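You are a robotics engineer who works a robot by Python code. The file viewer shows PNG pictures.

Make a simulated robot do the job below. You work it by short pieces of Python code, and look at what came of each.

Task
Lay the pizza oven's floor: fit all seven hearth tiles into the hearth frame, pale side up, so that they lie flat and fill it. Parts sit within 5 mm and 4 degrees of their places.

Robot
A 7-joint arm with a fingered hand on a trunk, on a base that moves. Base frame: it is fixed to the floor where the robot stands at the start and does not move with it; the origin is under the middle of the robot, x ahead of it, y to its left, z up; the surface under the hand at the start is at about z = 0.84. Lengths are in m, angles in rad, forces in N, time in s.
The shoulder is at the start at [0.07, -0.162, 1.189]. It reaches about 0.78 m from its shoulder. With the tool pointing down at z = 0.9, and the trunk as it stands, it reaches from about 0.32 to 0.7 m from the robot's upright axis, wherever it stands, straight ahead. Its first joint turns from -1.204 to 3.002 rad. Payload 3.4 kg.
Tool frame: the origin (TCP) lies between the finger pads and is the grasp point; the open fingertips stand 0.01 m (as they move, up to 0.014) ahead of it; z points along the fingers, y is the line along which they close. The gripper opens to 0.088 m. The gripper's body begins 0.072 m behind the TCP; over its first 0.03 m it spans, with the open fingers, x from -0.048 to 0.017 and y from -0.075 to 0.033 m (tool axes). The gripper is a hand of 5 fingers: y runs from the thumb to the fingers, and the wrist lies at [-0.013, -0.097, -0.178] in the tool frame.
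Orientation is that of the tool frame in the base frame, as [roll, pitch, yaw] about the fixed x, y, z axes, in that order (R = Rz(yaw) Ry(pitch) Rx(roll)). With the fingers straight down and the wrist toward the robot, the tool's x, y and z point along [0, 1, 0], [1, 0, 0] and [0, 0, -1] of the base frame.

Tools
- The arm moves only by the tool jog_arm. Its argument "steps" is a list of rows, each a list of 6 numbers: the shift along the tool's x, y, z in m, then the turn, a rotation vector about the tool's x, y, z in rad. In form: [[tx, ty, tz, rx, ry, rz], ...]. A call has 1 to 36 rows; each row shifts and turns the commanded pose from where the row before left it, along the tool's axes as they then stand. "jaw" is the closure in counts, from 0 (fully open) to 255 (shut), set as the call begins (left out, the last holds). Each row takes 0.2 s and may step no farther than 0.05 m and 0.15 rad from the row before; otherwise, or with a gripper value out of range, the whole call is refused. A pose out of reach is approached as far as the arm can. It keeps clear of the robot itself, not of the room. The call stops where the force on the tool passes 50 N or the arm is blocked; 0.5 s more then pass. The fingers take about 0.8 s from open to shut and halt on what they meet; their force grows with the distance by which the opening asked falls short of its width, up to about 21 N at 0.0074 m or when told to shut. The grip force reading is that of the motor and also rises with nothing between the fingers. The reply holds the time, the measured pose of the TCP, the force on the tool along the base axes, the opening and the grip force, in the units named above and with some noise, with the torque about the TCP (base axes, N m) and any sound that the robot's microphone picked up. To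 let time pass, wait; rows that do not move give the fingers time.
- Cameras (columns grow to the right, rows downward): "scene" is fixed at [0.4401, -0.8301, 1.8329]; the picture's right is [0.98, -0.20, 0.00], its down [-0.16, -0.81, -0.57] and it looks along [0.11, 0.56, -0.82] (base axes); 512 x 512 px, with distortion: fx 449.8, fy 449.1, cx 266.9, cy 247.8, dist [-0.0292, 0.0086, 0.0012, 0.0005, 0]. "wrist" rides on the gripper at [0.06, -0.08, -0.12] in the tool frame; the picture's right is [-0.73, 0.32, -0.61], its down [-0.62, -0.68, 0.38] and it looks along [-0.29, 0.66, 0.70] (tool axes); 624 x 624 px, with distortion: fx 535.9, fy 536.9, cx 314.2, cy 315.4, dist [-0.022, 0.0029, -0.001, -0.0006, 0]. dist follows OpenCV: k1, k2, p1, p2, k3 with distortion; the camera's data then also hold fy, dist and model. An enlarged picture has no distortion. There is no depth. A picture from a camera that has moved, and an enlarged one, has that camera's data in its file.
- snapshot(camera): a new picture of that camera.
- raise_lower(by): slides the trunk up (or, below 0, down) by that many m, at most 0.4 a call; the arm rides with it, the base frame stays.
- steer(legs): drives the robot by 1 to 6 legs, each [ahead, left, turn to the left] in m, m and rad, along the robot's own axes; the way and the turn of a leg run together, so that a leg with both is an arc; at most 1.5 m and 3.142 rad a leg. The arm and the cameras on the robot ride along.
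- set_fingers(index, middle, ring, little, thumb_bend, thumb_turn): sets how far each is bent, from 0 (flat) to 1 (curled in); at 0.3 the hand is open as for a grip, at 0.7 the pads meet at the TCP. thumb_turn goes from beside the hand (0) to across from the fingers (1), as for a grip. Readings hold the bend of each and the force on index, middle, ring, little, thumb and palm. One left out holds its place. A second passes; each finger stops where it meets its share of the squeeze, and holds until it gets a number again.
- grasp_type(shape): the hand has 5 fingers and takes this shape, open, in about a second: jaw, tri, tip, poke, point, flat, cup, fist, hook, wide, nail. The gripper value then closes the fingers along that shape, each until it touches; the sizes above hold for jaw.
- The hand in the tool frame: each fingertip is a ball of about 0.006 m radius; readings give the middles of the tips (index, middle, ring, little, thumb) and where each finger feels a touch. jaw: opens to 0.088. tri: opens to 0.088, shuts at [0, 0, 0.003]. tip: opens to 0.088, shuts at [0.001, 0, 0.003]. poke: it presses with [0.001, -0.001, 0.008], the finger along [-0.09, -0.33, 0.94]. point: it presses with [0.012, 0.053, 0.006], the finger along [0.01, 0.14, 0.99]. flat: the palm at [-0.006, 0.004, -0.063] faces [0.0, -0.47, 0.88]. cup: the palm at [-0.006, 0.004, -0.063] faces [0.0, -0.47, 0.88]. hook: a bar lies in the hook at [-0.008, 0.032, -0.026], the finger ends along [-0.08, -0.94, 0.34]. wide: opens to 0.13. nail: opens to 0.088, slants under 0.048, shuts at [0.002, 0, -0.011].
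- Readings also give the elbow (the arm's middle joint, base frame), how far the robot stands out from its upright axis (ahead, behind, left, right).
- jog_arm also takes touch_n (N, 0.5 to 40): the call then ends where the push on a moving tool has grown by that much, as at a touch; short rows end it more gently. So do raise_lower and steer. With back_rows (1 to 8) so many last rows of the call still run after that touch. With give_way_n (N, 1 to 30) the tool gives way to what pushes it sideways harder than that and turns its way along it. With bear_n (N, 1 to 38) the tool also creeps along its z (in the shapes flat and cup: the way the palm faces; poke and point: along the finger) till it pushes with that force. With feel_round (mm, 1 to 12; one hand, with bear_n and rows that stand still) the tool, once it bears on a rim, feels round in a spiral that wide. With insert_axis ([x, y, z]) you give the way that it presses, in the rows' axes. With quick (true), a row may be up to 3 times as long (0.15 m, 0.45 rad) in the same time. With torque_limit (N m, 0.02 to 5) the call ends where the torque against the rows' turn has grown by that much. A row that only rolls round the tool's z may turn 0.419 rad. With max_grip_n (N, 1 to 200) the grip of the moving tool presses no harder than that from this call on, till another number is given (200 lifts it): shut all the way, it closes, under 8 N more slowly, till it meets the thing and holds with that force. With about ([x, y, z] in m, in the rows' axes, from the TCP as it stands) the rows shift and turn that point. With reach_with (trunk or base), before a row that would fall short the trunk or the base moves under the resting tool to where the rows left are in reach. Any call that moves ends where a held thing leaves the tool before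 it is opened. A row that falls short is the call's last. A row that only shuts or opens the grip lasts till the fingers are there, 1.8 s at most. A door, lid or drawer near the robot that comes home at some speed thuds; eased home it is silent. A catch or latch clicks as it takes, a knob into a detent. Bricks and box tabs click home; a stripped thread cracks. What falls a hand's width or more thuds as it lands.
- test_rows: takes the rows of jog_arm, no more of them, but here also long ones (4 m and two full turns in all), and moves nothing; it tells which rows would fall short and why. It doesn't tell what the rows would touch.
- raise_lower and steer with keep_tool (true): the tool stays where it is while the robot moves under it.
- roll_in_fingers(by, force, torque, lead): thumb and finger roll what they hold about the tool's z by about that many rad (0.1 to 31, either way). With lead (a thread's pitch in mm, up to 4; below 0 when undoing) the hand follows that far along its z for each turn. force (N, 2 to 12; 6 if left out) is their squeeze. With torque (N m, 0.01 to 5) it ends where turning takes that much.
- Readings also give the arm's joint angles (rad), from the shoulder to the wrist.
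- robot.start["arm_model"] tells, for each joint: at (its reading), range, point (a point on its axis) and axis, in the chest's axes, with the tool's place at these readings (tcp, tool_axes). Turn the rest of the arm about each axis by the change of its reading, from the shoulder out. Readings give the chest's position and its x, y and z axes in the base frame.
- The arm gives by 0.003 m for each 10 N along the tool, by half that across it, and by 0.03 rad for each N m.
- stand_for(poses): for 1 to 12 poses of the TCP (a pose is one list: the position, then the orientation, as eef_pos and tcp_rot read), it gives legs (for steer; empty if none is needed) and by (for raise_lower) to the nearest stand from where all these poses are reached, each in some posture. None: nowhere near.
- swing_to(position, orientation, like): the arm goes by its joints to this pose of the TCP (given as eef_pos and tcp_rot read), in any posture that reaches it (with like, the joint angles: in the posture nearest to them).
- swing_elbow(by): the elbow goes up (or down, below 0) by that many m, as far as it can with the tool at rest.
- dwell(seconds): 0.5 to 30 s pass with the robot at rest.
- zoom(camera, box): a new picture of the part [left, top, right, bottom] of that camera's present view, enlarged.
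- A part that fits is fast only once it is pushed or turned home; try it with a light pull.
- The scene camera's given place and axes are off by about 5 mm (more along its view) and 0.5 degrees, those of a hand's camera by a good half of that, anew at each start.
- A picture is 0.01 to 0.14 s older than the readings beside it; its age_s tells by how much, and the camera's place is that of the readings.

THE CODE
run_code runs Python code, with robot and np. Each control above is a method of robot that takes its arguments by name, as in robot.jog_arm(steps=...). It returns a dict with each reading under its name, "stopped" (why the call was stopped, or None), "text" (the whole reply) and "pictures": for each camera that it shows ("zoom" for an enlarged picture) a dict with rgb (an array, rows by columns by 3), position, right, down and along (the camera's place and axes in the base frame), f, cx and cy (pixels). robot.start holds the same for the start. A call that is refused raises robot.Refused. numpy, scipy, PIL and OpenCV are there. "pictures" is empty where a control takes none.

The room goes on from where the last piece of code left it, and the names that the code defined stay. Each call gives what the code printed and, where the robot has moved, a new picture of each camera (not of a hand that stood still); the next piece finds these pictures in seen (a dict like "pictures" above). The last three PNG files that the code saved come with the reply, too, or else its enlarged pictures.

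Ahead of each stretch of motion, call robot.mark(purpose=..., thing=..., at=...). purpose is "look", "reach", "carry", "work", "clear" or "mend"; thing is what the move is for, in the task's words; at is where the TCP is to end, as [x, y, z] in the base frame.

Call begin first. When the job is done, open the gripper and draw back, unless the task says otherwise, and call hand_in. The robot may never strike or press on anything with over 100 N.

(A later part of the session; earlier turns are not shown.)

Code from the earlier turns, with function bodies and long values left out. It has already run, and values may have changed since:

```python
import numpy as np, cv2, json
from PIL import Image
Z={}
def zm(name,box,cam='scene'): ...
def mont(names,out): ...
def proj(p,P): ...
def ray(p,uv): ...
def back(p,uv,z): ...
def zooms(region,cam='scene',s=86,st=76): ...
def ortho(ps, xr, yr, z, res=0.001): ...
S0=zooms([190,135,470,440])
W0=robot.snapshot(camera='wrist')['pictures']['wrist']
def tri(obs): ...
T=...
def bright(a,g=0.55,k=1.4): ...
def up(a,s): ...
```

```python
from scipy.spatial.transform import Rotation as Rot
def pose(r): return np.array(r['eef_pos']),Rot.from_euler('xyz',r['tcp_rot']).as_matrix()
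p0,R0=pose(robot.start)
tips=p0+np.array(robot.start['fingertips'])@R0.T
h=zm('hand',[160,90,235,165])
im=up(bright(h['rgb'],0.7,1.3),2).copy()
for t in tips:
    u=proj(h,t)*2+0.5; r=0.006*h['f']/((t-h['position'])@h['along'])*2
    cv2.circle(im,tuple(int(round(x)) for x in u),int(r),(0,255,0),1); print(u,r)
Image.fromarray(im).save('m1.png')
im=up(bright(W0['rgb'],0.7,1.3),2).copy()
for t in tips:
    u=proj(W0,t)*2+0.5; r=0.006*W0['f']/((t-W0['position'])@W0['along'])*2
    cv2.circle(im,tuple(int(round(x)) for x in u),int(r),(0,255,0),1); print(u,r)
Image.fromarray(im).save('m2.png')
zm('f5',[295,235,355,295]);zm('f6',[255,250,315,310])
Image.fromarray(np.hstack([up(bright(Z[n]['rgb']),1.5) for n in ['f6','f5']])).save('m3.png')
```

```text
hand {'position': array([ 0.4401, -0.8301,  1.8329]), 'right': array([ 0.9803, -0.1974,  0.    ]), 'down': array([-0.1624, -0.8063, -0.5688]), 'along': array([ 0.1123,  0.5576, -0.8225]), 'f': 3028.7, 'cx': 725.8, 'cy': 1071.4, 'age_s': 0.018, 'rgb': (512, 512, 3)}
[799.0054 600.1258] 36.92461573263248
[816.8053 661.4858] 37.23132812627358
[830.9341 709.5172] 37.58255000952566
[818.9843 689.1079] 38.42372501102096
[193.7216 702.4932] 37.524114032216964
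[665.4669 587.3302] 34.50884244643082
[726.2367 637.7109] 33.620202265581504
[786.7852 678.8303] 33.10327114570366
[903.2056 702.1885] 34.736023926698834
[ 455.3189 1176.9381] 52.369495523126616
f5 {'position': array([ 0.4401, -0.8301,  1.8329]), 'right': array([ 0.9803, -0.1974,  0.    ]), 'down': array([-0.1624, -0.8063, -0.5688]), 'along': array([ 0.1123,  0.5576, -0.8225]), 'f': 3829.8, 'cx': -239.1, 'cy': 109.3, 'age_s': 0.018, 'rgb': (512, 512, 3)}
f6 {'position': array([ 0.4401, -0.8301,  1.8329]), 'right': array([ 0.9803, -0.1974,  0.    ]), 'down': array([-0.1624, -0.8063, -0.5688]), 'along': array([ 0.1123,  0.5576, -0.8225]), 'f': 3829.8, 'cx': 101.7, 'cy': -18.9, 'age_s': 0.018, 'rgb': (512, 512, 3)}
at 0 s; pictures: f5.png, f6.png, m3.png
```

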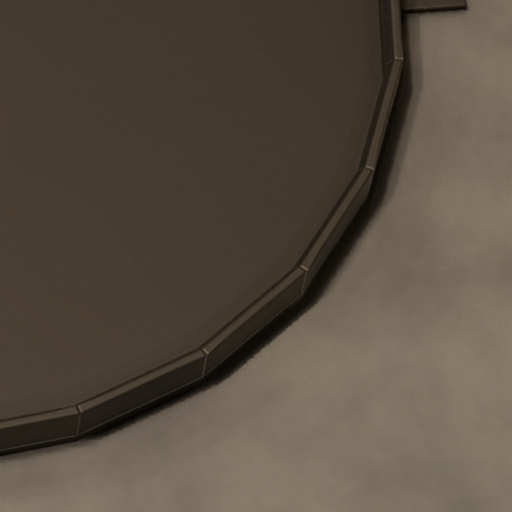

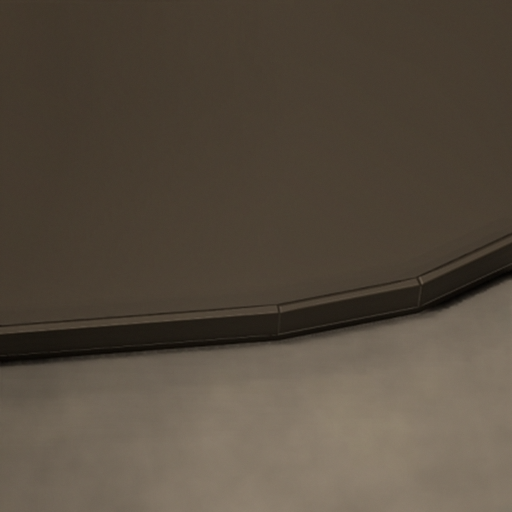

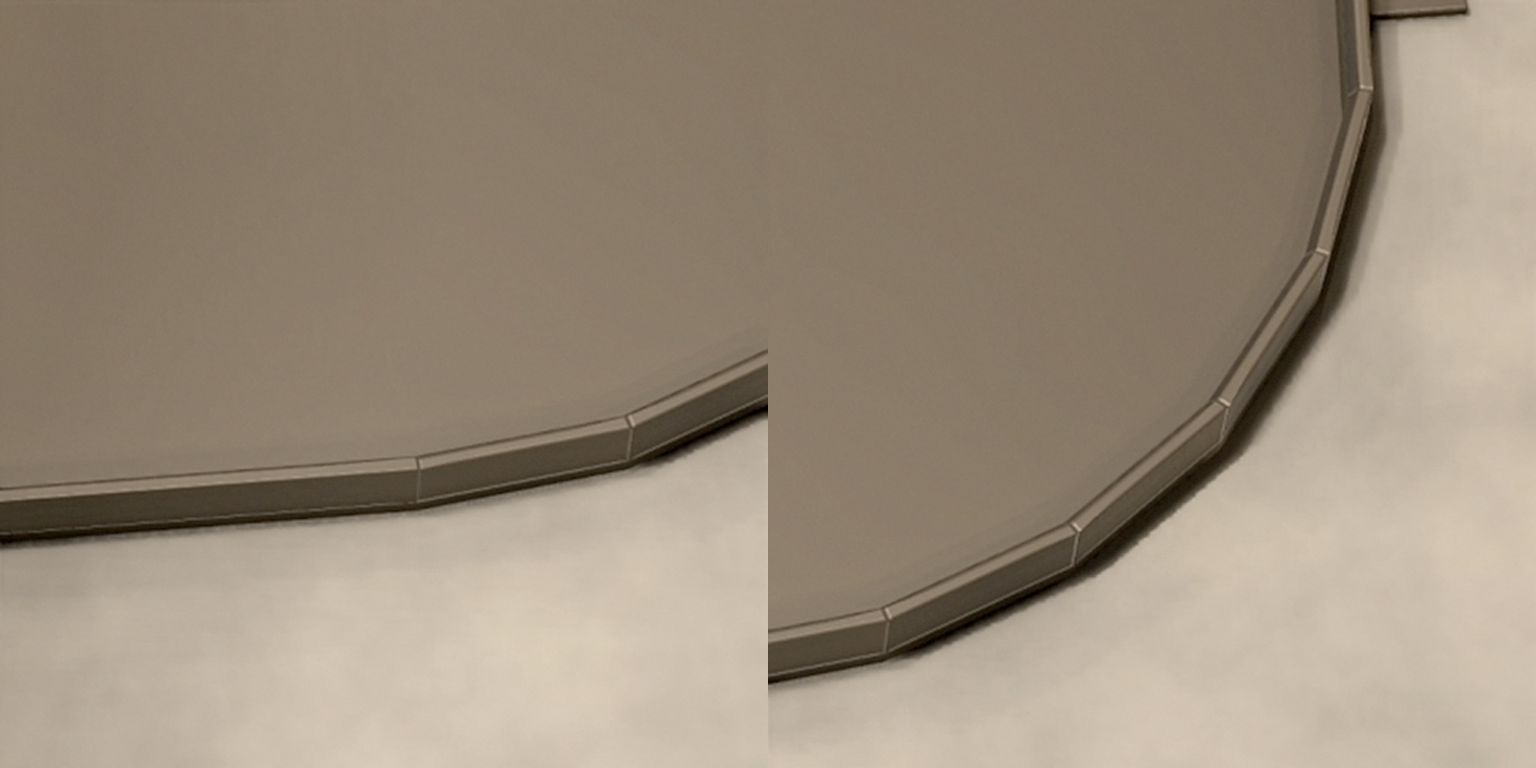

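View /workdir/runs/start0/m1.png

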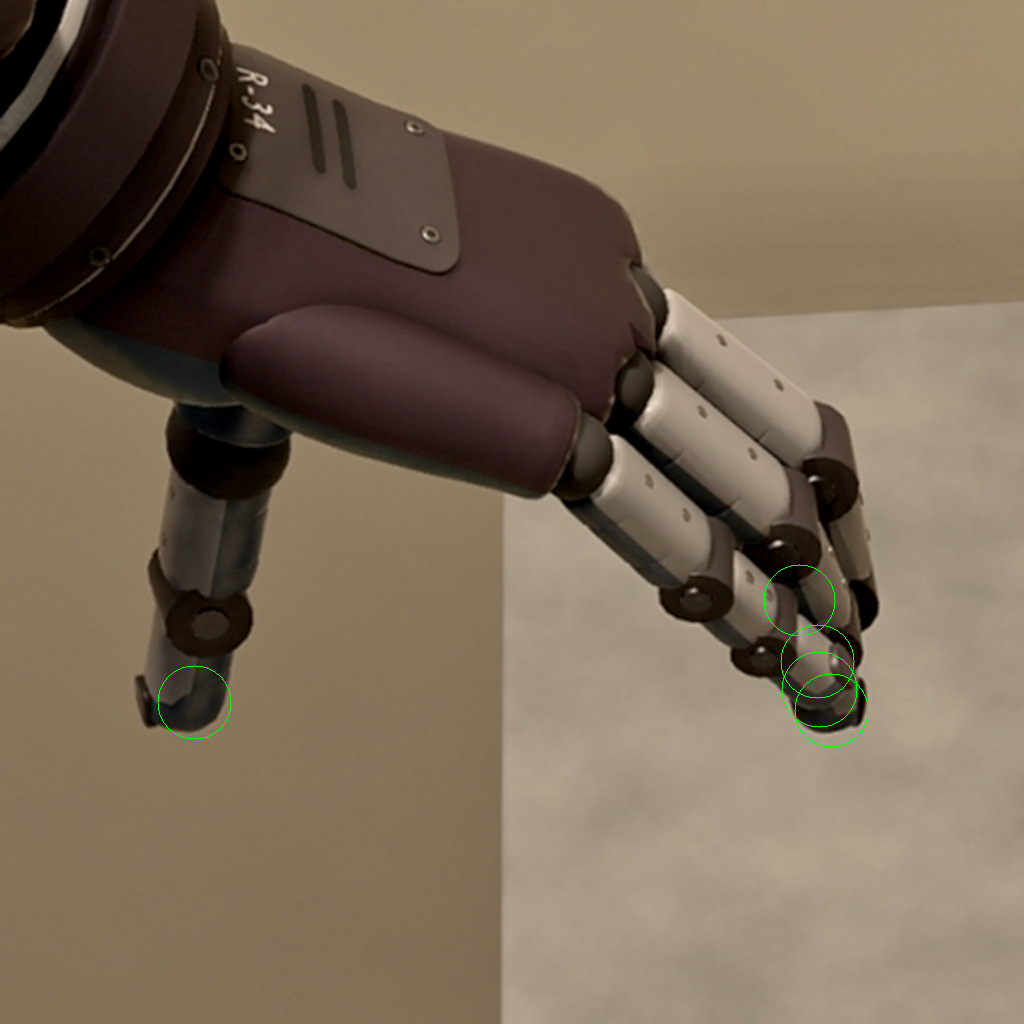

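View /workdir/runs/start0/m2.png

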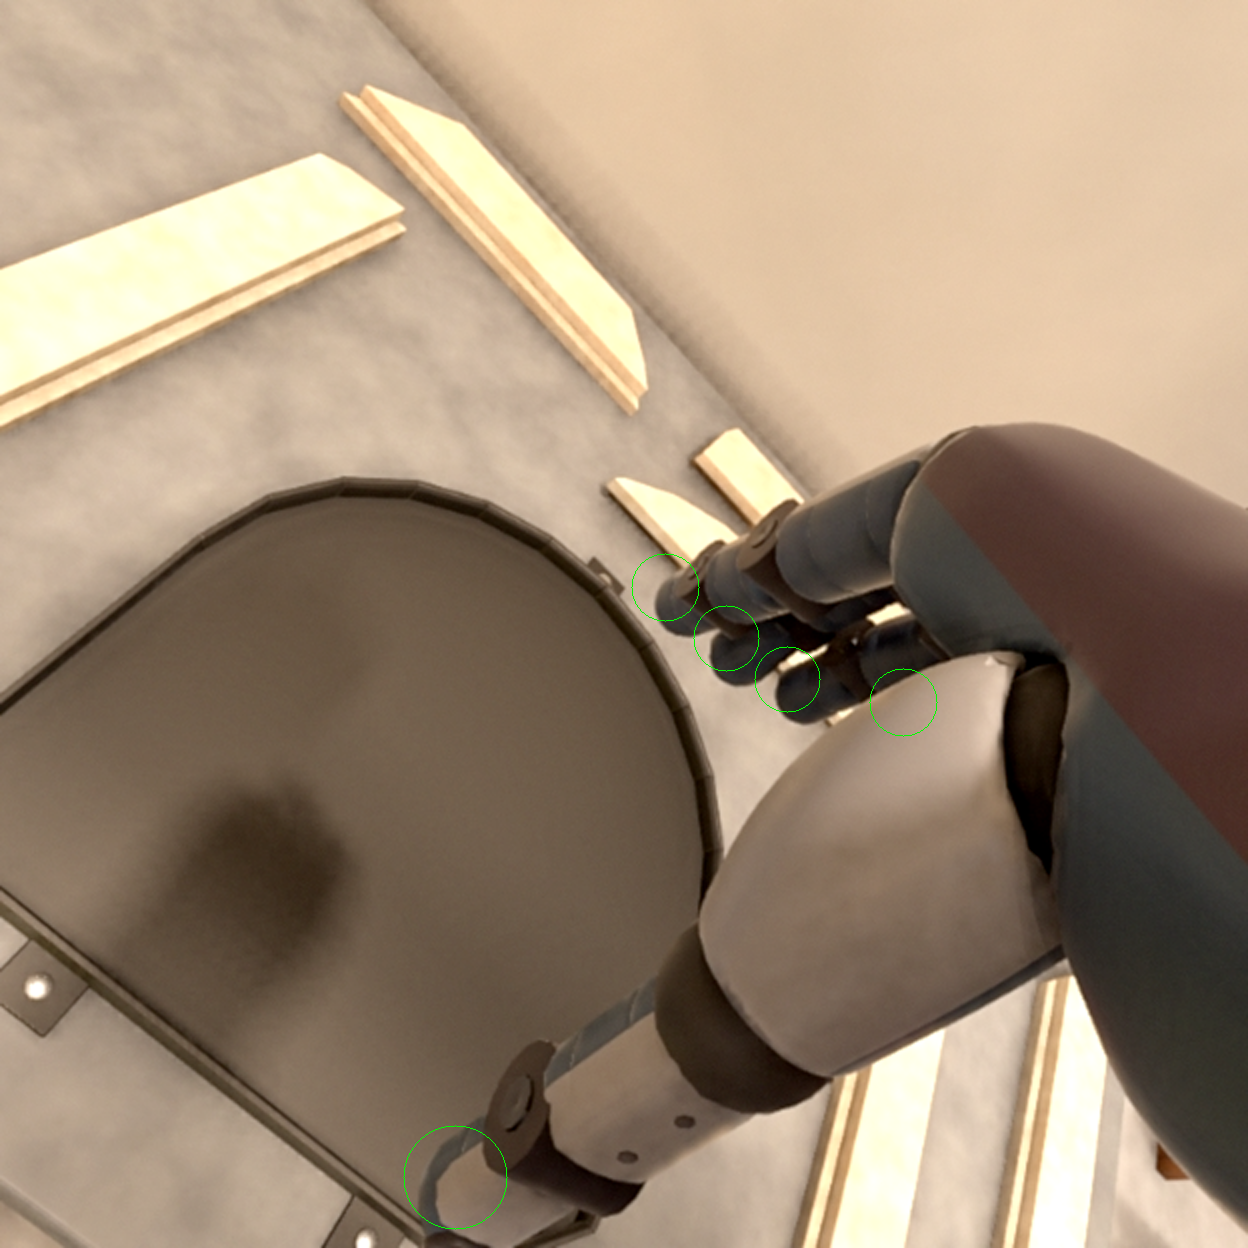

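```python
zm('wt',[315,270,425,380],'wrist');zm('wth',[180,520,284,624],'wrist');zm('wf4',[225,225,345,345],'wrist');zm('wf5',[280,320,400,440],'wrist')
Image.fromarray(np.hstack([bright(Z[n]['rgb']) for n in ['wt','wth']])).save('a1.png')
Image.fromarray(np.hstack([bright(Z[n]['rgb']) for n in ['wf4','wf5']])).save('a2.png')
print(robot.start['eef_pos'])
```

```text
wt {'position': array([ 0.3578, -0.0045,  1.2892]), 'right': array([ 0.324 , -0.7271,  0.6054]), 'down': array([-0.6818, -0.623 , -0.3834]), 'along': array([ 0.6559, -0.2885, -0.6975]), 'f': 3034.7, 'cx': -4.7, 'cy': 257.3, 'age_s': 0.037, 'rgb': (624, 624, 3)}
wth {'position': array([ 0.3578, -0.0045,  1.2892]), 'right': array([ 0.324 , -0.7271,  0.6054]), 'down': array([-0.6818, -0.623 , -0.3834]), 'along': array([ 0.6559, -0.2885, -0.6975]), 'f': 3153.3, 'cx': 799.0, 'cy': -1207.0, 'age_s': 0.037, 'rgb': (624, 624, 3)}
wf4 {'position': array([ 0.3578, -0.0045,  1.2892]), 'right': array([ 0.324 , -0.7271,  0.6054]), 'down': array([-0.6818, -0.623 , -0.3834]), 'along': array([ 0.6559, -0.2885, -0.6975]), 'f': 2785.9, 'cx': 463.7, 'cy': 469.6, 'age_s': 0.037, 'rgb': (624, 624, 3)}
wf5 {'position': array([ 0.3578, -0.0045,  1.2892]), 'right': array([ 0.324 , -0.7271,  0.6054]), 'down': array([-0.6818, -0.623 , -0.3834]), 'along': array([ 0.6559, -0.2885, -0.6975]), 'f': 2780.2, 'cx': 177.5, 'cy': -23.5, 'age_s': 0.037, 'rgb': (624, 624, 3)}
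[0.4383, -0.0638, 1.1683]
at 0 s; pictures: wf5.png, a1.png, a2.png
```

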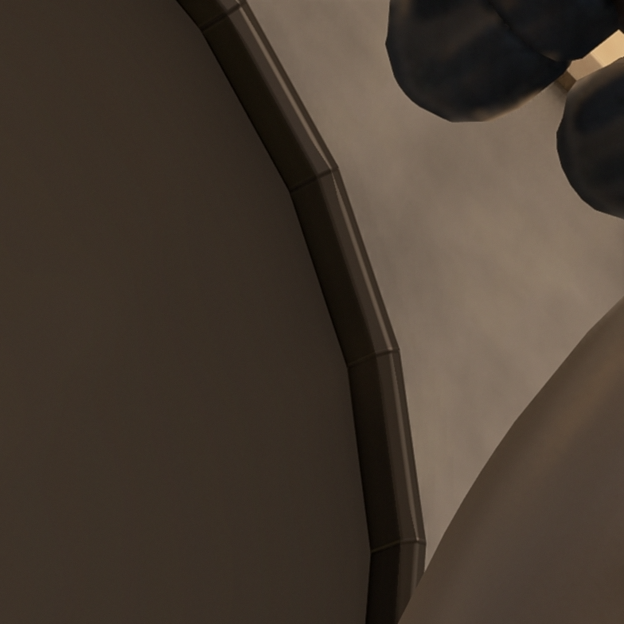

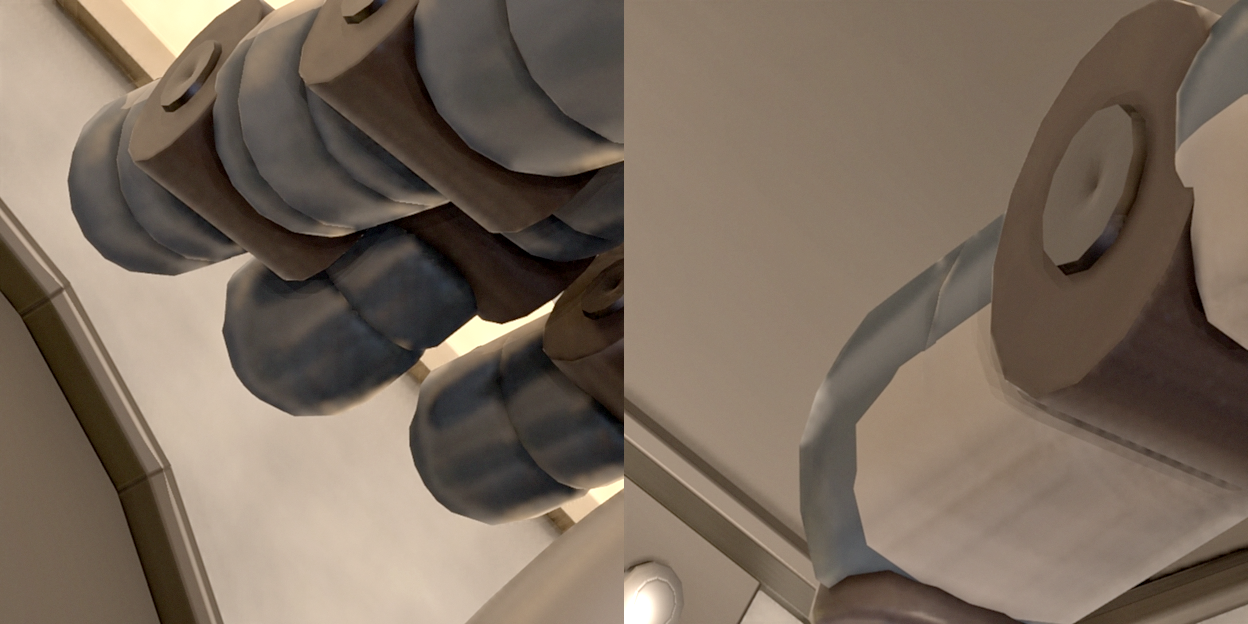

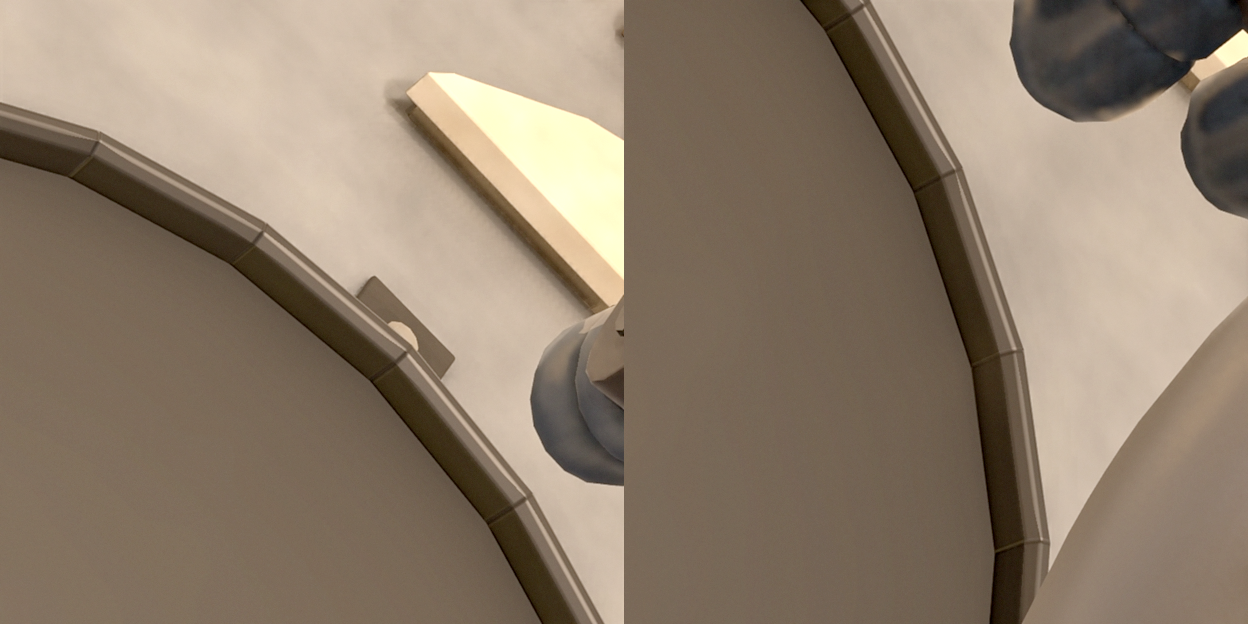

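View /workdir/runs/start0/a1.png

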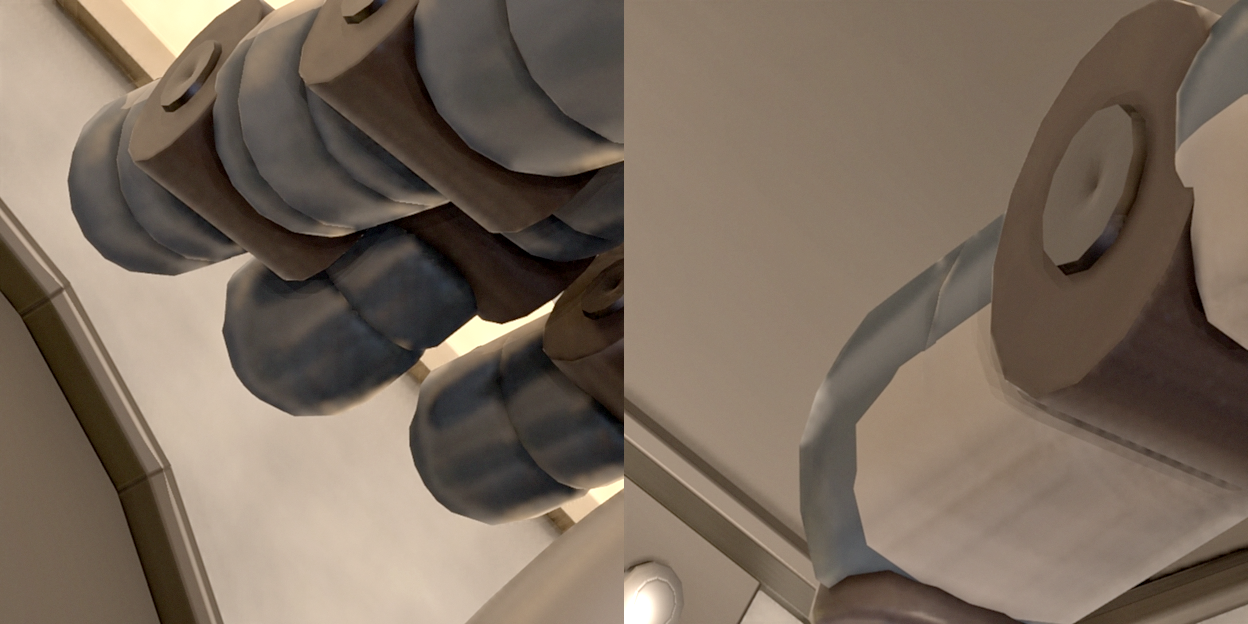

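```python
from scipy.optimize import least_squares
def corr(p,c):
    # c: dt(3), dr(3) in the camera's own axes
    R=np.array([p['right'],p['down'],p['along']]).T
    U,_,Vt=np.linalg.svd(R);R=U@Vt
    q=dict(p);q['position']=p['position']+R@c[:3];R2=R@Rot.from_rotvec(c[3:6]).as_matrix()
    q['right'],q['down'],q['along']=R2.T;return q
def isscene(p): return np.linalg.norm(p['position']-np.array([0.4401,-0.8301,1.8329]))<1e-3
def offs(poly,d):
    poly=np.asarray(poly);n=len(poly);a=0.5*np.sum(poly[:,0]*np.roll(poly[:,1],-1)-poly[:,1]*np.roll(poly[:,0],-1))
    e=np.roll(poly,-1,0)-poly;e/=np.linalg.norm(e,axis=1)[:,None];nn=np.stack([e[:,1],-e[:,0]],1)*np.sign(a)
    n0=np.roll(nn,1,0);return poly+d*(nn+n0)/(1+np.sum(nn*n0,1))[:,None]
def rot2(a): return np.array([[np.cos(a),-np.sin(a)],[np.sin(a),np.cos(a)]])
def fpoly(R,L,c,Rx=None):
    Rx=R if Rx is None else Rx
    a=np.radians(90-15*np.arange(13));P=list(np.stack([Rx*np.cos(a),R*np.sin(a)],1))
    P+= [[-L+c,-R],[-L,-R+c],[-L,R-c],[-L+c,R]]
    return np.array(P)   # 0..12 arc, 13 S,14 SW-w,15 NW-w,16 N
s15=lambda u,v:((u+.5)/1.5-.5,(v+.5)/1.5-.5)
FO=[('f1',16,'f',s15(369,187)),('f1',16,'t',s15(358,135)),('f1',15,'f',s15(199,334)),('f1',15,'t',s15(170,293)),
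('f2',14,'t',s15(968-768,405)),('f2',13,'t',s15(1197-768,582)),
('f4',0,'f',s15(258,216)),('f4',0,'t',s15(255,163)),('f4',1,'f',s15(441,222)),('f4',1,'t',s15(443,170)),('f4',2,'f',s15(617,264)),('f4',2,'t',s15(627,211)),
('f3',3,'f',s15(972-768,82)),('f3',3,'t',s15(987-768,34)),('f3',4,'f',s15(1109-768,189)),('f3',4,'t',s15(1127-768,145)),('f3',5,'f',s15(1211-768,320)),('f3',5,'t',s15(1233-768,280)),
('f3',6,'f',s15(1270-768,472)),('f3',6,'t',s15(1297-768,435)),('f3',7,'f',s15(1277-768,626)),('f3',7,'t',s15(1308-768,600)),
('f5',8,'t',s15(1328-768,254)),('f5',9,'t',s15(1229-768,406)),('f5',10,'t',s15(1079-768,532)),('f5',11,'t',s15(888-768,618)),('f6',12,'t',s15(419,469)),
]
w3=lambda u,v:((u+.5)/3-.5+60,(v+.5)/3-.5+100)
FO+=[('wf2',1,'f',w3(163,436)),('wf2',1,'t',w3(198,277)),('wf2',2,'f',w3(725,300)),('wf2',2,'t',w3(783,143)),('wf2',3,'f',w3(1290,317)),('wf2',3,'t',w3(1364,169)),
('wf4',4,'f',(70,177)),('wf4',4,'t',(101,132)),('wf4',5,'f',(232,264)),('wf4',5,'t',(268,224)),('wf4',6,'f',(371,380)),('wf4',6,'t',(412,348)),('wf4',7,'f',(488,523)),('wf4',7,'t',(532,494)),
('wf5',8,'f',(291,191)),('wf5',8,'t',(338,168)),('wf5',9,'f',(348,366)),('wf5',9,'t',(399,349)),('wf5',10,'f',(371,551)),('wf5',10,'t',(425,542))]
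FO=[(Z[a],i,k,uv) for a,i,k,uv in FO]
PT={}  # name -> (level, obs)
lev={'A top':'top','A inner':'led','A ledge':'led','A bot':'tab','A top2':'top','B topN':'top','B ledgeN':'led','B botN':'tab','B topNE':'top','B topSE':'top','B topS':'top','B botS':'tab','C topN':'top','D topNW':'top','D topNE':'top','bolt':None,'tab':None}
for n,a,b in T: PT[n]=[lev[n],[(Z[a[0]],a[1]),(Z[b[0]],b[1])]]
KN=[(Z['wt'],tips[0],(160,183),0.001),(Z['wt'],tips[1],(313,326),0.001),(Z['wt'],tips[2],(497,436),0.001),(Z['wth'],tips[4],(328,465),0.0012),
    (Z['hand'],tips[4],(94.3,347.5),0.001),(Z['hand'],tips[2],(413,348),0.0012)]
ZPRI=[]
def BA(verbose=True):
    global CS,CW,FR,LV,PX
    names=list(PT);X0=[tri(PT[n][1])[0] for n in names]
    x0=np.r_[np.zeros(12),0.62,-0.14,-0.1,0.16,0.16,0.04,0.16,0.006,0.852,0.864, 0.849,0.859,0.869,np.ravel(X0)]
    def res(x,det=False):
        cs,cw=x[:6],x[6:12];cx,cy,th,R,L,c,Rx,w,zf,zt=x[12:22];lv=dict(zip(['tab','led','top'],x[22:25]));X=x[25:].reshape(-1,3)
        cache={}
        def cam(p):
            if id(p) not in cache: cache[id(p)]=corr(p,cs if isscene(p) else cw)
            return cache[id(p)]
        def e(p,P,uv,s):
            q=cam(p);d=(P-q['position'])@q['along'];return (proj(q,P)-uv)*d/q['f']/s
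        r=[cs[:3]/0.005,cs[3:]/0.007,cw[:3]/0.003,cw[3:]/0.005]
        pf=fpoly(R,L,c,Rx);po=offs(pf,w);M=rot2(th);pf=pf@M.T+[cx,cy];po=po@M.T+[cx,cy]
        for p,i,k,uv in FO: r.append(e(p,np.r_[pf[i],zf] if k=='f' else np.r_[po[i],zt],uv,0.0004))
        for n,P in zip(names,X):
            for p,uv in PT[n][1]: r.append(e(p,P,uv,0.0005))
            if PT[n][0]: r.append([(P[2]-lv[PT[n][0]])/0.0003])
        for p,P,uv,s in KN: r.append(e(p,P,uv,s))
        for k,z,s in ZPRI: r.append([(lv[k]-z)/s])
        return r if det else np.concatenate(r)
    s=least_squares(res,x0,x_scale=1e-3,loss='soft_l1');x=s.x
    CS,CW=x[:6],x[6:12];FR=dict(zip('cx cy th R L c Rx w zf zt'.split(),x[12:22]));LV=dict(zip(['tab','led','top'],x[22:25]));PX=dict(zip(names,x[25:].reshape(-1,3)))
    sd=np.sqrt(np.diag(np.linalg.inv(s.jac.T@s.jac)))
    if verbose:
        print('CS',CS,'\nCW',CW);print({k:round(v,4) for k,v in FR.items()},LV);print('sd',sd[:25]);print('rms',np.sqrt(np.mean(s.fun**2)),np.abs(s.fun).max())
    return res(x,True)
r=BA();print(np.round(r[-6:],1))
```

```text
CS [ 0.0003  0.0008  0.0045 -0.0005 -0.0011  0.0039] 
CW [-0.0019 -0.0027 -0.0028  0.0031 -0.0068  0.0023]
{'cx': np.float64(0.6177), 'cy': np.float64(-0.1318), 'th': np.float64(-0.1152), 'R': np.float64(0.1603), 'L': np.float64(0.1598), 'c': np.float64(0.0402), 'Rx': np.float64(0.16), 'w': np.float64(0.0046), 'zf': np.float64(0.8456), 'zt': np.float64(0.8579)} {'tab': np.float64(0.8411083989835639), 'led': np.float64(0.851016204577885), 'top': np.float64(0.8620145736489812)}
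sd [0.0031 0.0024 0.0063 0.0018 0.0025 0.0033 0.0009 0.0008 0.0014 0.003  0.0033 0.0028 0.0015 0.0013 0.004  0.001  0.0011 0.0004 0.0011 0.0002 0.0027 0.0027
 0.0031 0.003  0.0029]
rms 0.5414764489462055 3.187327998858209
[[-0.8  0.2]
 [ 0.3 -0. ]
 [-0.7  0.2]
 [ 1.4 -0.5]
 [-0.4 -0.5]
 [ 0.1  0. ]]
at 0 s; pictures: none, as the robot has not moved
```

```python
C=lambda p: corr(p,CS if isscene(p) else CW)
init={'A':('A',[(34,264),(101,217),(441,214),(458,229),(482,262)]),
'B':('B',[(155,63),(268,122),(348,355),(300,408),(271,434)]),
'C':('C',[(163,36),(180,44),(246,95),(300,160),(334,235),(344,313),(330,393),(283,474),(276,484)]),
'D':('D',[(135,24),(185,25),(205,29),(346,441),(318,485),(279,489)]),
'E':('E',[(20,239),(478,176),(493,214),(479,237),(37,302),(20,250)]),
'F':('F',[(175,34),(311,149),(317,294),(180,451)]),
'G':('G',[(52,226),(403,195),(493,262),(16,307),(26,268)])}
TOP={k:back(C(Z[z]),np.array(v,float),LV['top'])[:,:2] for k,(z,v) in init.items()}
def tileview(ps,c,ang,z,L=0.4,Wd=0.09,res=0.00027):
    us=np.arange(-L/2,L/2,res);vs=np.arange(Wd/2,-Wd/2,-res);U,V=np.meshgrid(us,vs)
    XY=np.stack([U,V],-1)@rot2(ang).T+c;P=np.dstack([XY,np.full_like(U,z)])
    acc=np.zeros(U.shape+(3,));W=np.zeros(U.shape)
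    for p in ps:
        uv=proj(p,P).astype(np.float32);h,w=p['rgb'].shape[:2]
        wt=np.clip(np.minimum(np.minimum(uv[...,0],w-1-uv[...,0]),np.minimum(uv[...,1],h-1-uv[...,1])),0,40)*(((P-p['position'])@p['along'])>0)
        if wt.max()<=0: continue
        acc+=cv2.remap(p['rgb'],uv[...,0],uv[...,1],cv2.INTER_CUBIC)*wt[...,None];W+=wt
    f=lambda Q:np.stack([(((Q-c)@rot2(ang))[...,0]+L/2)/res,(Wd/2-((Q-c)@rot2(ang))[...,1])/res],-1)
    return (acc/np.maximum(W,1e-6)[...,None]).astype(np.uint8),f
S0c=[C(p) for p in S0]
ndir={'F':174,'B':174,'A':-100,'E':87,'D':-6,'G':84,'C':-7}
order='FBAEDGC'
ims=[]
for k in order:
    im,f=tileview(S0c,TOP[k].mean(0) if k in'FBC' else (TOP[k].min(0)+TOP[k].max(0))/2,np.radians(ndir[k]-90),LV['top'])
    im=im.copy()
    for q in f(TOP[k]): cv2.circle(im,tuple(int(round(x)) for x in q),2,(255,0,0),-1)
    cv2.putText(im,k,(10,30),0,1,(255,255,255),2);ims.append(im)
Image.fromarray(np.vstack(ims[:4])).save('a1.png');Image.fromarray(np.vstack(ims[4:])).save('a2.png')
```

```text
at 0 s; pictures: a1.png, a2.png
```

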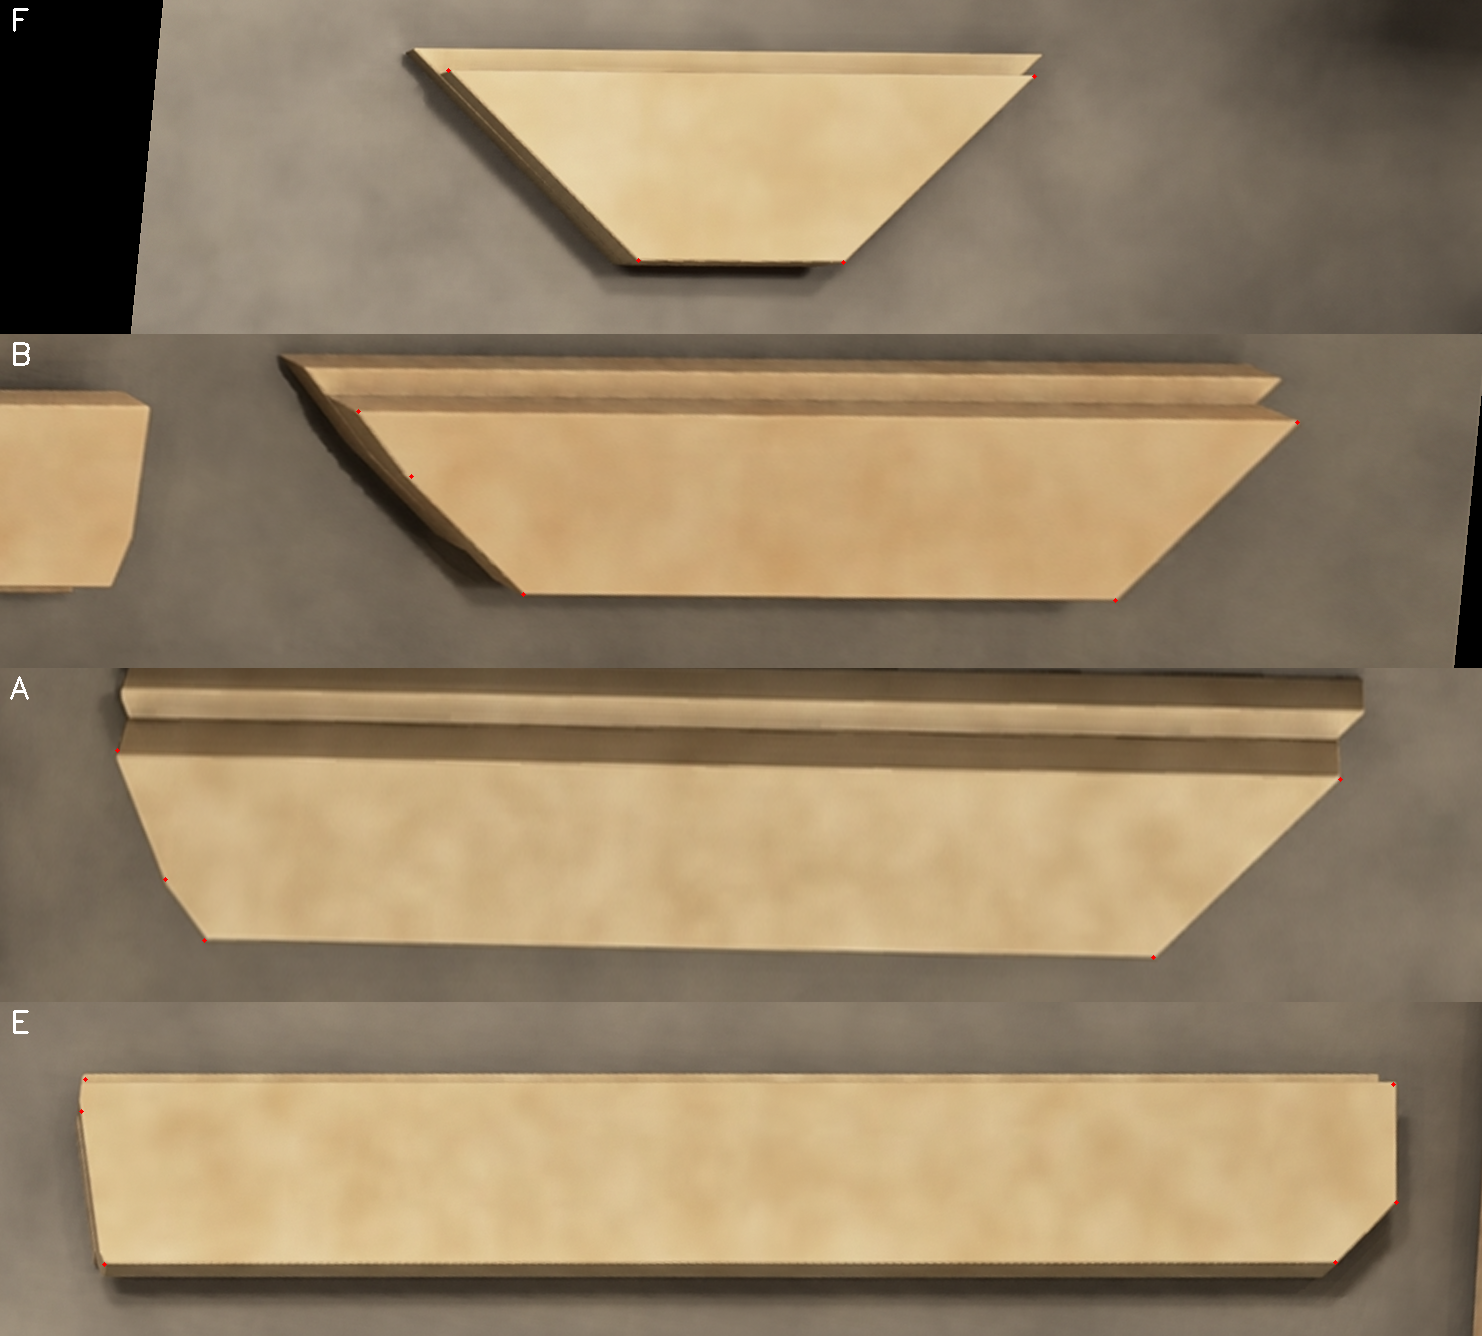

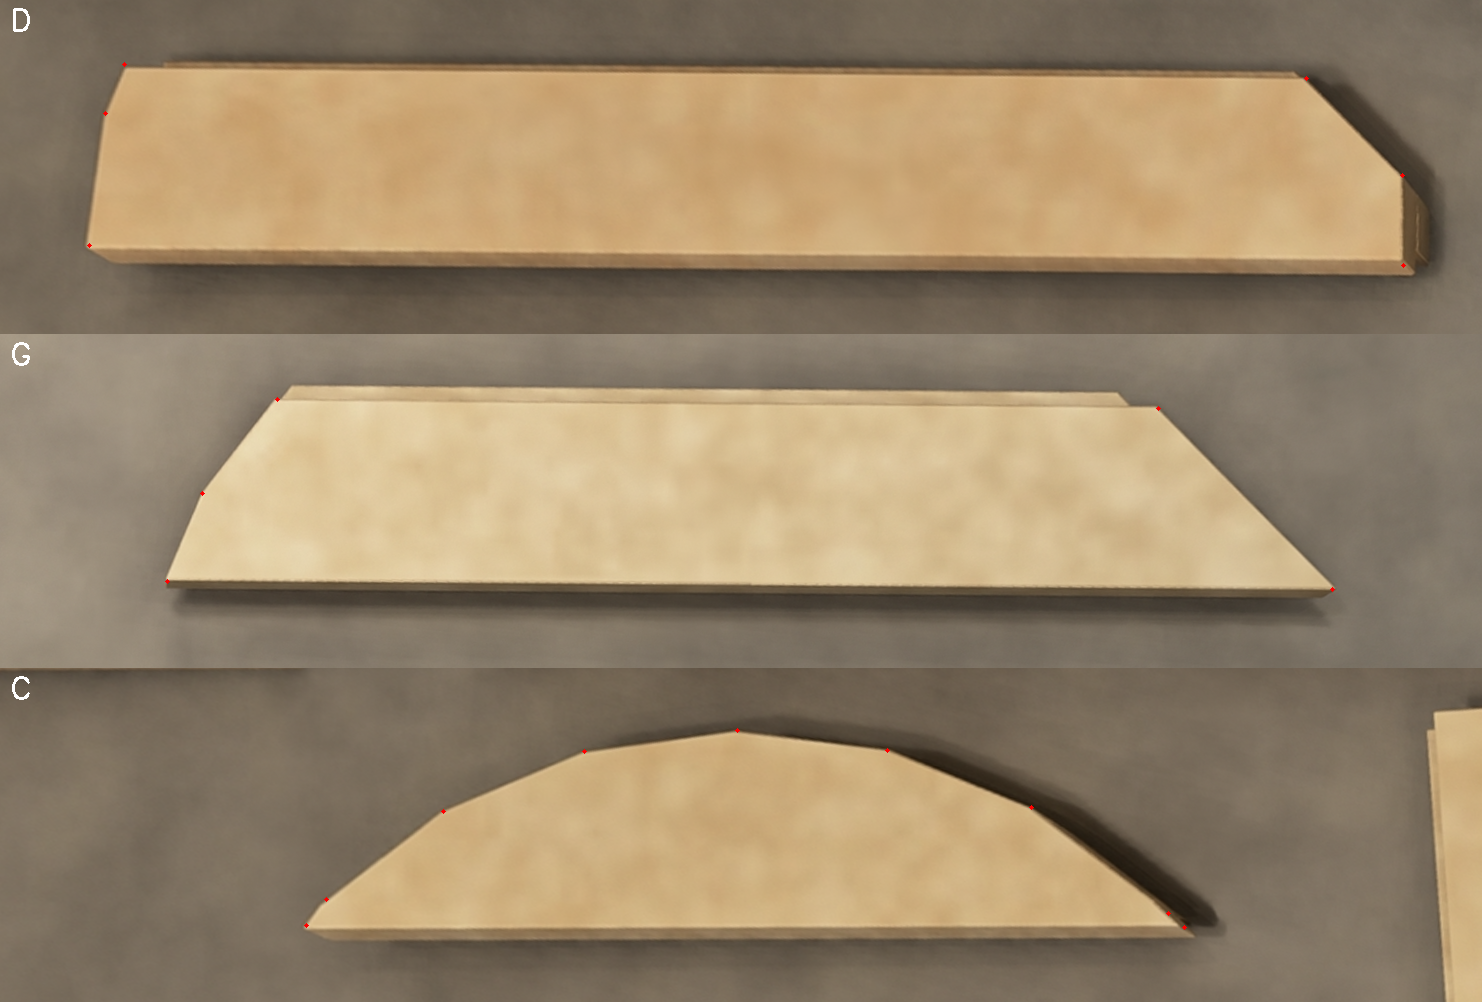

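```python
picks={'F':[(447,70),(1035,76),(843,262),(638,261)],
'B':[(357,77),(1298,88),(1116,266),(524,260),(401,136)],
'A':[(117,88),(1340,109),(1154,289),(206,271),(166,216)],
'E':[(81,79),(1395,81),(1396,200),(1335,260),(104,261),(80,100)],
'D':[(124,68),(1307,78),(1402,175),(1402,260),(88,247),(106,114)],
'G':[(274,66),(1158,73),(1332,254),(167,246),(203,158)],
'C':[(306,257),(326,231),(443,143),(584,83),(737,63),(887,82),(1031,139),(1149,231),(1168,259)]}
TOP2={}
for k in order:
    c=TOP[k].mean(0) if k in'FBC' else (TOP[k].min(0)+TOP[k].max(0))/2
    q=np.array(picks[k],float);uv=np.stack([q[:,0]*0.00027-0.2,0.045-q[:,1]*0.00027],1)
    TOP2[k]=uv@rot2(np.radians(ndir[k]-90)).T+c
# strip frame: v along n (frame -45deg), u to the right of n
def clip(P,v0,v1):
    for sgn,v in((1,v0),(-1,v1)):
        Q=[]
        for a,b in zip(P,np.roll(P,-1,0)):
            da,db=sgn*(a[1]-v),sgn*(b[1]-v)
            if da>=0:Q.append(a)
            if da*db<0:Q.append(a+(b-a)*da/(da-db))
        P=np.array(Q)
    return P
def pdist(P,q):
    a=P;b=np.roll(P,-1,0);e=b-a;t=np.clip(((q-a)*e).sum(1)/(e*e).sum(1),0,1);return np.linalg.norm(a+e*t[:,None]-q,axis=1).min()
FP=fpoly(0.16,0.16,0.04)@rot2(np.radians(-135))   # into (u,v)
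print(FP.min(0),FP.max(0))
def strips(g,gap,s0,pitch):
    P=offs(FP,-g);b=[-1]+[s0+pitch*i for i in range(6)]+[1]
    return {k:clip(P,b[i]+gap/2,b[i+1]-gap/2) for i,k in enumerate(order)},b
def res(x):
    S,b=strips(*x[:4]);r=[]
    for i,k in enumerate(order):
        px,py,a=x[4+3*i:7+3*i];Q=(TOP2[k]-[px,py])@rot2(a)
        for q in Q:
            d=S[k]-q;j=np.argmin(np.linalg.norm(d,axis=1));r+=list(d[j])
    return np.array(r)/0.0004
x0=[0.0015,0.0012,-0.145,0.0502];S,b=strips(*x0)
for k in order:
    a=np.radians(ndir[k]-90);cs=(S[k].min(0)+S[k].max(0))/2;Q=TOP2[k]@rot2(a);ct=(Q.min(0)+Q.max(0))/2
    x0+=list(rot2(a)@(ct-cs))+[a]
s=least_squares(res,x0,x_scale=1e-3,loss='soft_l1');print(s.x[:4],np.sqrt(np.mean(s.fun**2)));print(np.round(s.fun*0.4,1))
SP=s.x[:4].copy();S,bnd=strips(*SP);TP={k:s.x[4+3*i:7+3*i] for i,k in enumerate(order)}
for k in order: print(k,TP[k],np.degrees(TP[k][2])+90,S[k].min(0),S[k].max(0))
```

```text
[-0.16  -0.198] [0.198 0.16 ]
[ 0.0013  0.0014 -0.1449  0.05  ] 1.2275060234302124
[ 0.8  0.  -0.3  0.2  0.  -0.2 -0.1  0.   0.2  0.1 -0.1  0.  -0.1  0.  -0.7  0.3  0.9 -0.8 -0.3 -0.3 -0.2 -0.5  0.5  0.4  0.2  0.  -0.1  0.3  0.1 -0.5  0.2
  0.1 -0.1  0.1 -0.1 -0.2  0.1 -0.  -0.2  0.7  0.9  0.3 -0.8  0.1  0.  -0.6 -0.2  0.4 -0.   0.1  0.1 -0.6  0.2 -0.  -0.3  0.1  1.  -0.1 -0.3  0.2 -0.1 -0.1
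 -0.9 -0.2 -1.4 -0.8 -0.1  0.6  0.1  0.3 -0.1  0.3  0.4  0.1 -0.2 -0.4  0.9 -0.8  2.1  0.4]
F [ 0.2326 -0.4565  1.457 ] 173.4798283208974 [-0.0789 -0.1967] [ 0.0789 -0.1456]
B [0.8561 0.0248 1.4542] 173.31920448423517 [-0.125  -0.1442] [ 0.1289 -0.0956]
A [ 0.7443  0.0584 -3.3339] -101.01778342587815 [-0.1514 -0.0942] [ 0.1789 -0.0456]
E [ 0.6732 -0.4255 -0.052 ] 87.01829283196429 [-0.1587 -0.0442] [0.1967 0.0044]
D [ 0.9057 -0.3231 -1.6846] -6.52151186680679 [-0.1579  0.0058] [0.1967 0.0544]
G [ 0.6498 -0.6762 -0.1123] 83.56639712736963 [-0.1472  0.0558] [0.1686 0.1045]
C [ 0.7303 -0.2245 -1.6925] -6.971366342702822 [-0.1171  0.1058] [0.1186 0.1587]
at 0 s; pictures: none, as the robot has not moved
```

```python
SC=robot.snapshot(camera='scene')['pictures']['scene']
o=ortho(S0c+[C(zm('bk1',[370,90,456,176])),C(zm('bk2',[180,90,266,176]))],(0.25,1.15),(-0.8,0.5),LV['tab'])
Image.fromarray(bright(o,0.8,1.3)).save('a1.png')
AM=robot.start['arm_model'];QA=np.array(AM['at']);RNG=np.array(AM['range']);AP=np.array(AM['point']);AX=np.array(AM['axis']);AX/=np.linalg.norm(AX,axis=1)[:,None]
TCP0=np.array(AM['tcp']);TA=np.array(AM['tool_axes']).T
def rod(a,t):
    K=np.array([[0,-a[2],a[1]],[a[2],0,-a[0]],[-a[1],a[0],0]]);return np.eye(3)+np.sin(t)*K+(1-np.cos(t))*K@K
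def fk(q):
    R=np.eye(3);t=np.zeros(3);ps=[];ax=[]
    for i in range(7):
        ps.append(R@AP[i]+t);ax.append(R@AX[i]);Ri=rod(AX[i],q[i]-QA[i]);t=t+R@(AP[i]-Ri@AP[i]);R=R@Ri
    p=R@TCP0+t;ps=np.array(ps);ax=np.array(ax)
    J=np.vstack([np.cross(ax,p-ps).T,ax.T]);return p,R@TA,J,ps
p,R,J,ps=fk(np.array(robot.start['joint angles']));print(p+robot.start['chest position'],R,ps)
def Rdown(psi):
    y=np.array([np.cos(psi),np.sin(psi),0]);z=np.array([0,0,-1.]);return np.stack([np.cross(y,z),y,z],1)
def area_c(P):
    x,y=P.T;x1,y1=np.roll(x,-1),np.roll(y,-1);cr=x*y1-x1*y;A=cr.sum()/2;return abs(A),np.array([((x+x1)*cr).sum(),((y+y1)*cr).sum()])/(6*A)
LEDGE=0.007
Pin=offs(FP,-SP[0]);LOW={k:clip(Pin,bnd[i]+SP[1]/2+LEDGE,bnd[i+1]-SP[1]/2+LEDGE) for i,k in enumerate(order)}
FPOSE=np.array([FR['cx'],FR['cy'],FR['th']+np.radians(-135)])
w2=lambda pose,q: np.asarray(q)@rot2(pose[2]).T+pose[:2]
COM={}
for k in order:
    a1,c1=area_c(S[k]);a2,c2=area_c(LOW[k]);COM[k]=(a1*c1+a2*c2)/(a1+a2)
    print(k,'vol cm3',(a1+a2)*0.01*1e6,COM[k],'pick',w2(TP[k],COM[k]),'place',w2(FPOSE,COM[k]))
print(np.degrees(FPOSE[2])+90)
```

```text
bk1 {'position': array([ 0.4401, -0.8301,  1.8329]), 'right': array([ 0.9803, -0.1974,  0.    ]), 'down': array([-0.1624, -0.8063, -0.5688]), 'along': array([ 0.1123,  0.5576, -0.8225]), 'f': 2633.9, 'cx': -604.7, 'cy': 934.2, 'age_s': 0.018, 'rgb': (512, 512, 3)}
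bk2 {'position': array([ 0.4401, -0.8301,  1.8329]), 'right': array([ 0.9803, -0.1974,  0.    ]), 'down': array([-0.1624, -0.8063, -0.5688]), 'along': array([ 0.1123,  0.5576, -0.8225]), 'f': 2649.4, 'cx': 516.1, 'cy': 936.2, 'age_s': 0.018, 'rgb': (512, 512, 3)}
[ 0.4378 -0.0622  1.1695] [[ 0.0013  1.      0.0011]
 [ 1.     -0.0013 -0.0016]
 [-0.0016  0.0012 -1.    ]] [[ 0.0693 -0.0934  0.0002]
 [ 0.0693 -0.16    0.0003]
 [ 0.1196 -0.2143  0.0561]
 [ 0.255  -0.3194  0.1909]
 [ 0.2978 -0.2422  0.1917]
 [ 0.34   -0.0732  0.1574]
 [ 0.3732 -0.0733  0.1136]]
F vol cm3 120.51920150077605 [-0.     -0.1647] pick [ 0.3962 -0.4751] place [ 0.5155 -0.0027]
B vol cm3 209.2701264209288 [ 0.0006 -0.1145] pick [0.9699 0.012 ] place [ 0.5461 -0.0424]
A vol cm3 292.2100556998294 [ 0.0082 -0.0654] pick [0.7488 0.1241] place [ 0.5707 -0.0856]
E vol cm3 341.66990807199926 [ 0.0193 -0.0162] pick [ 0.6916 -0.4427] place [ 0.5926 -0.131 ]
D vol cm3 331.39875360701956 [0.017  0.0331] pick [ 0.9366 -0.3438] place [ 0.6249 -0.1683]
G vol cm3 266.07437251498015 [0.0043 0.0824] pick [ 0.6633 -0.5948] place [ 0.6655 -0.199 ]
C vol cm3 152.66166898489075 [0.     0.1288] pick [ 0.8581 -0.2402] place [ 0.6977 -0.2327]
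-51.59989414831125
at 0 s; pictures: bk1.png, bk2.png, a1.png
```

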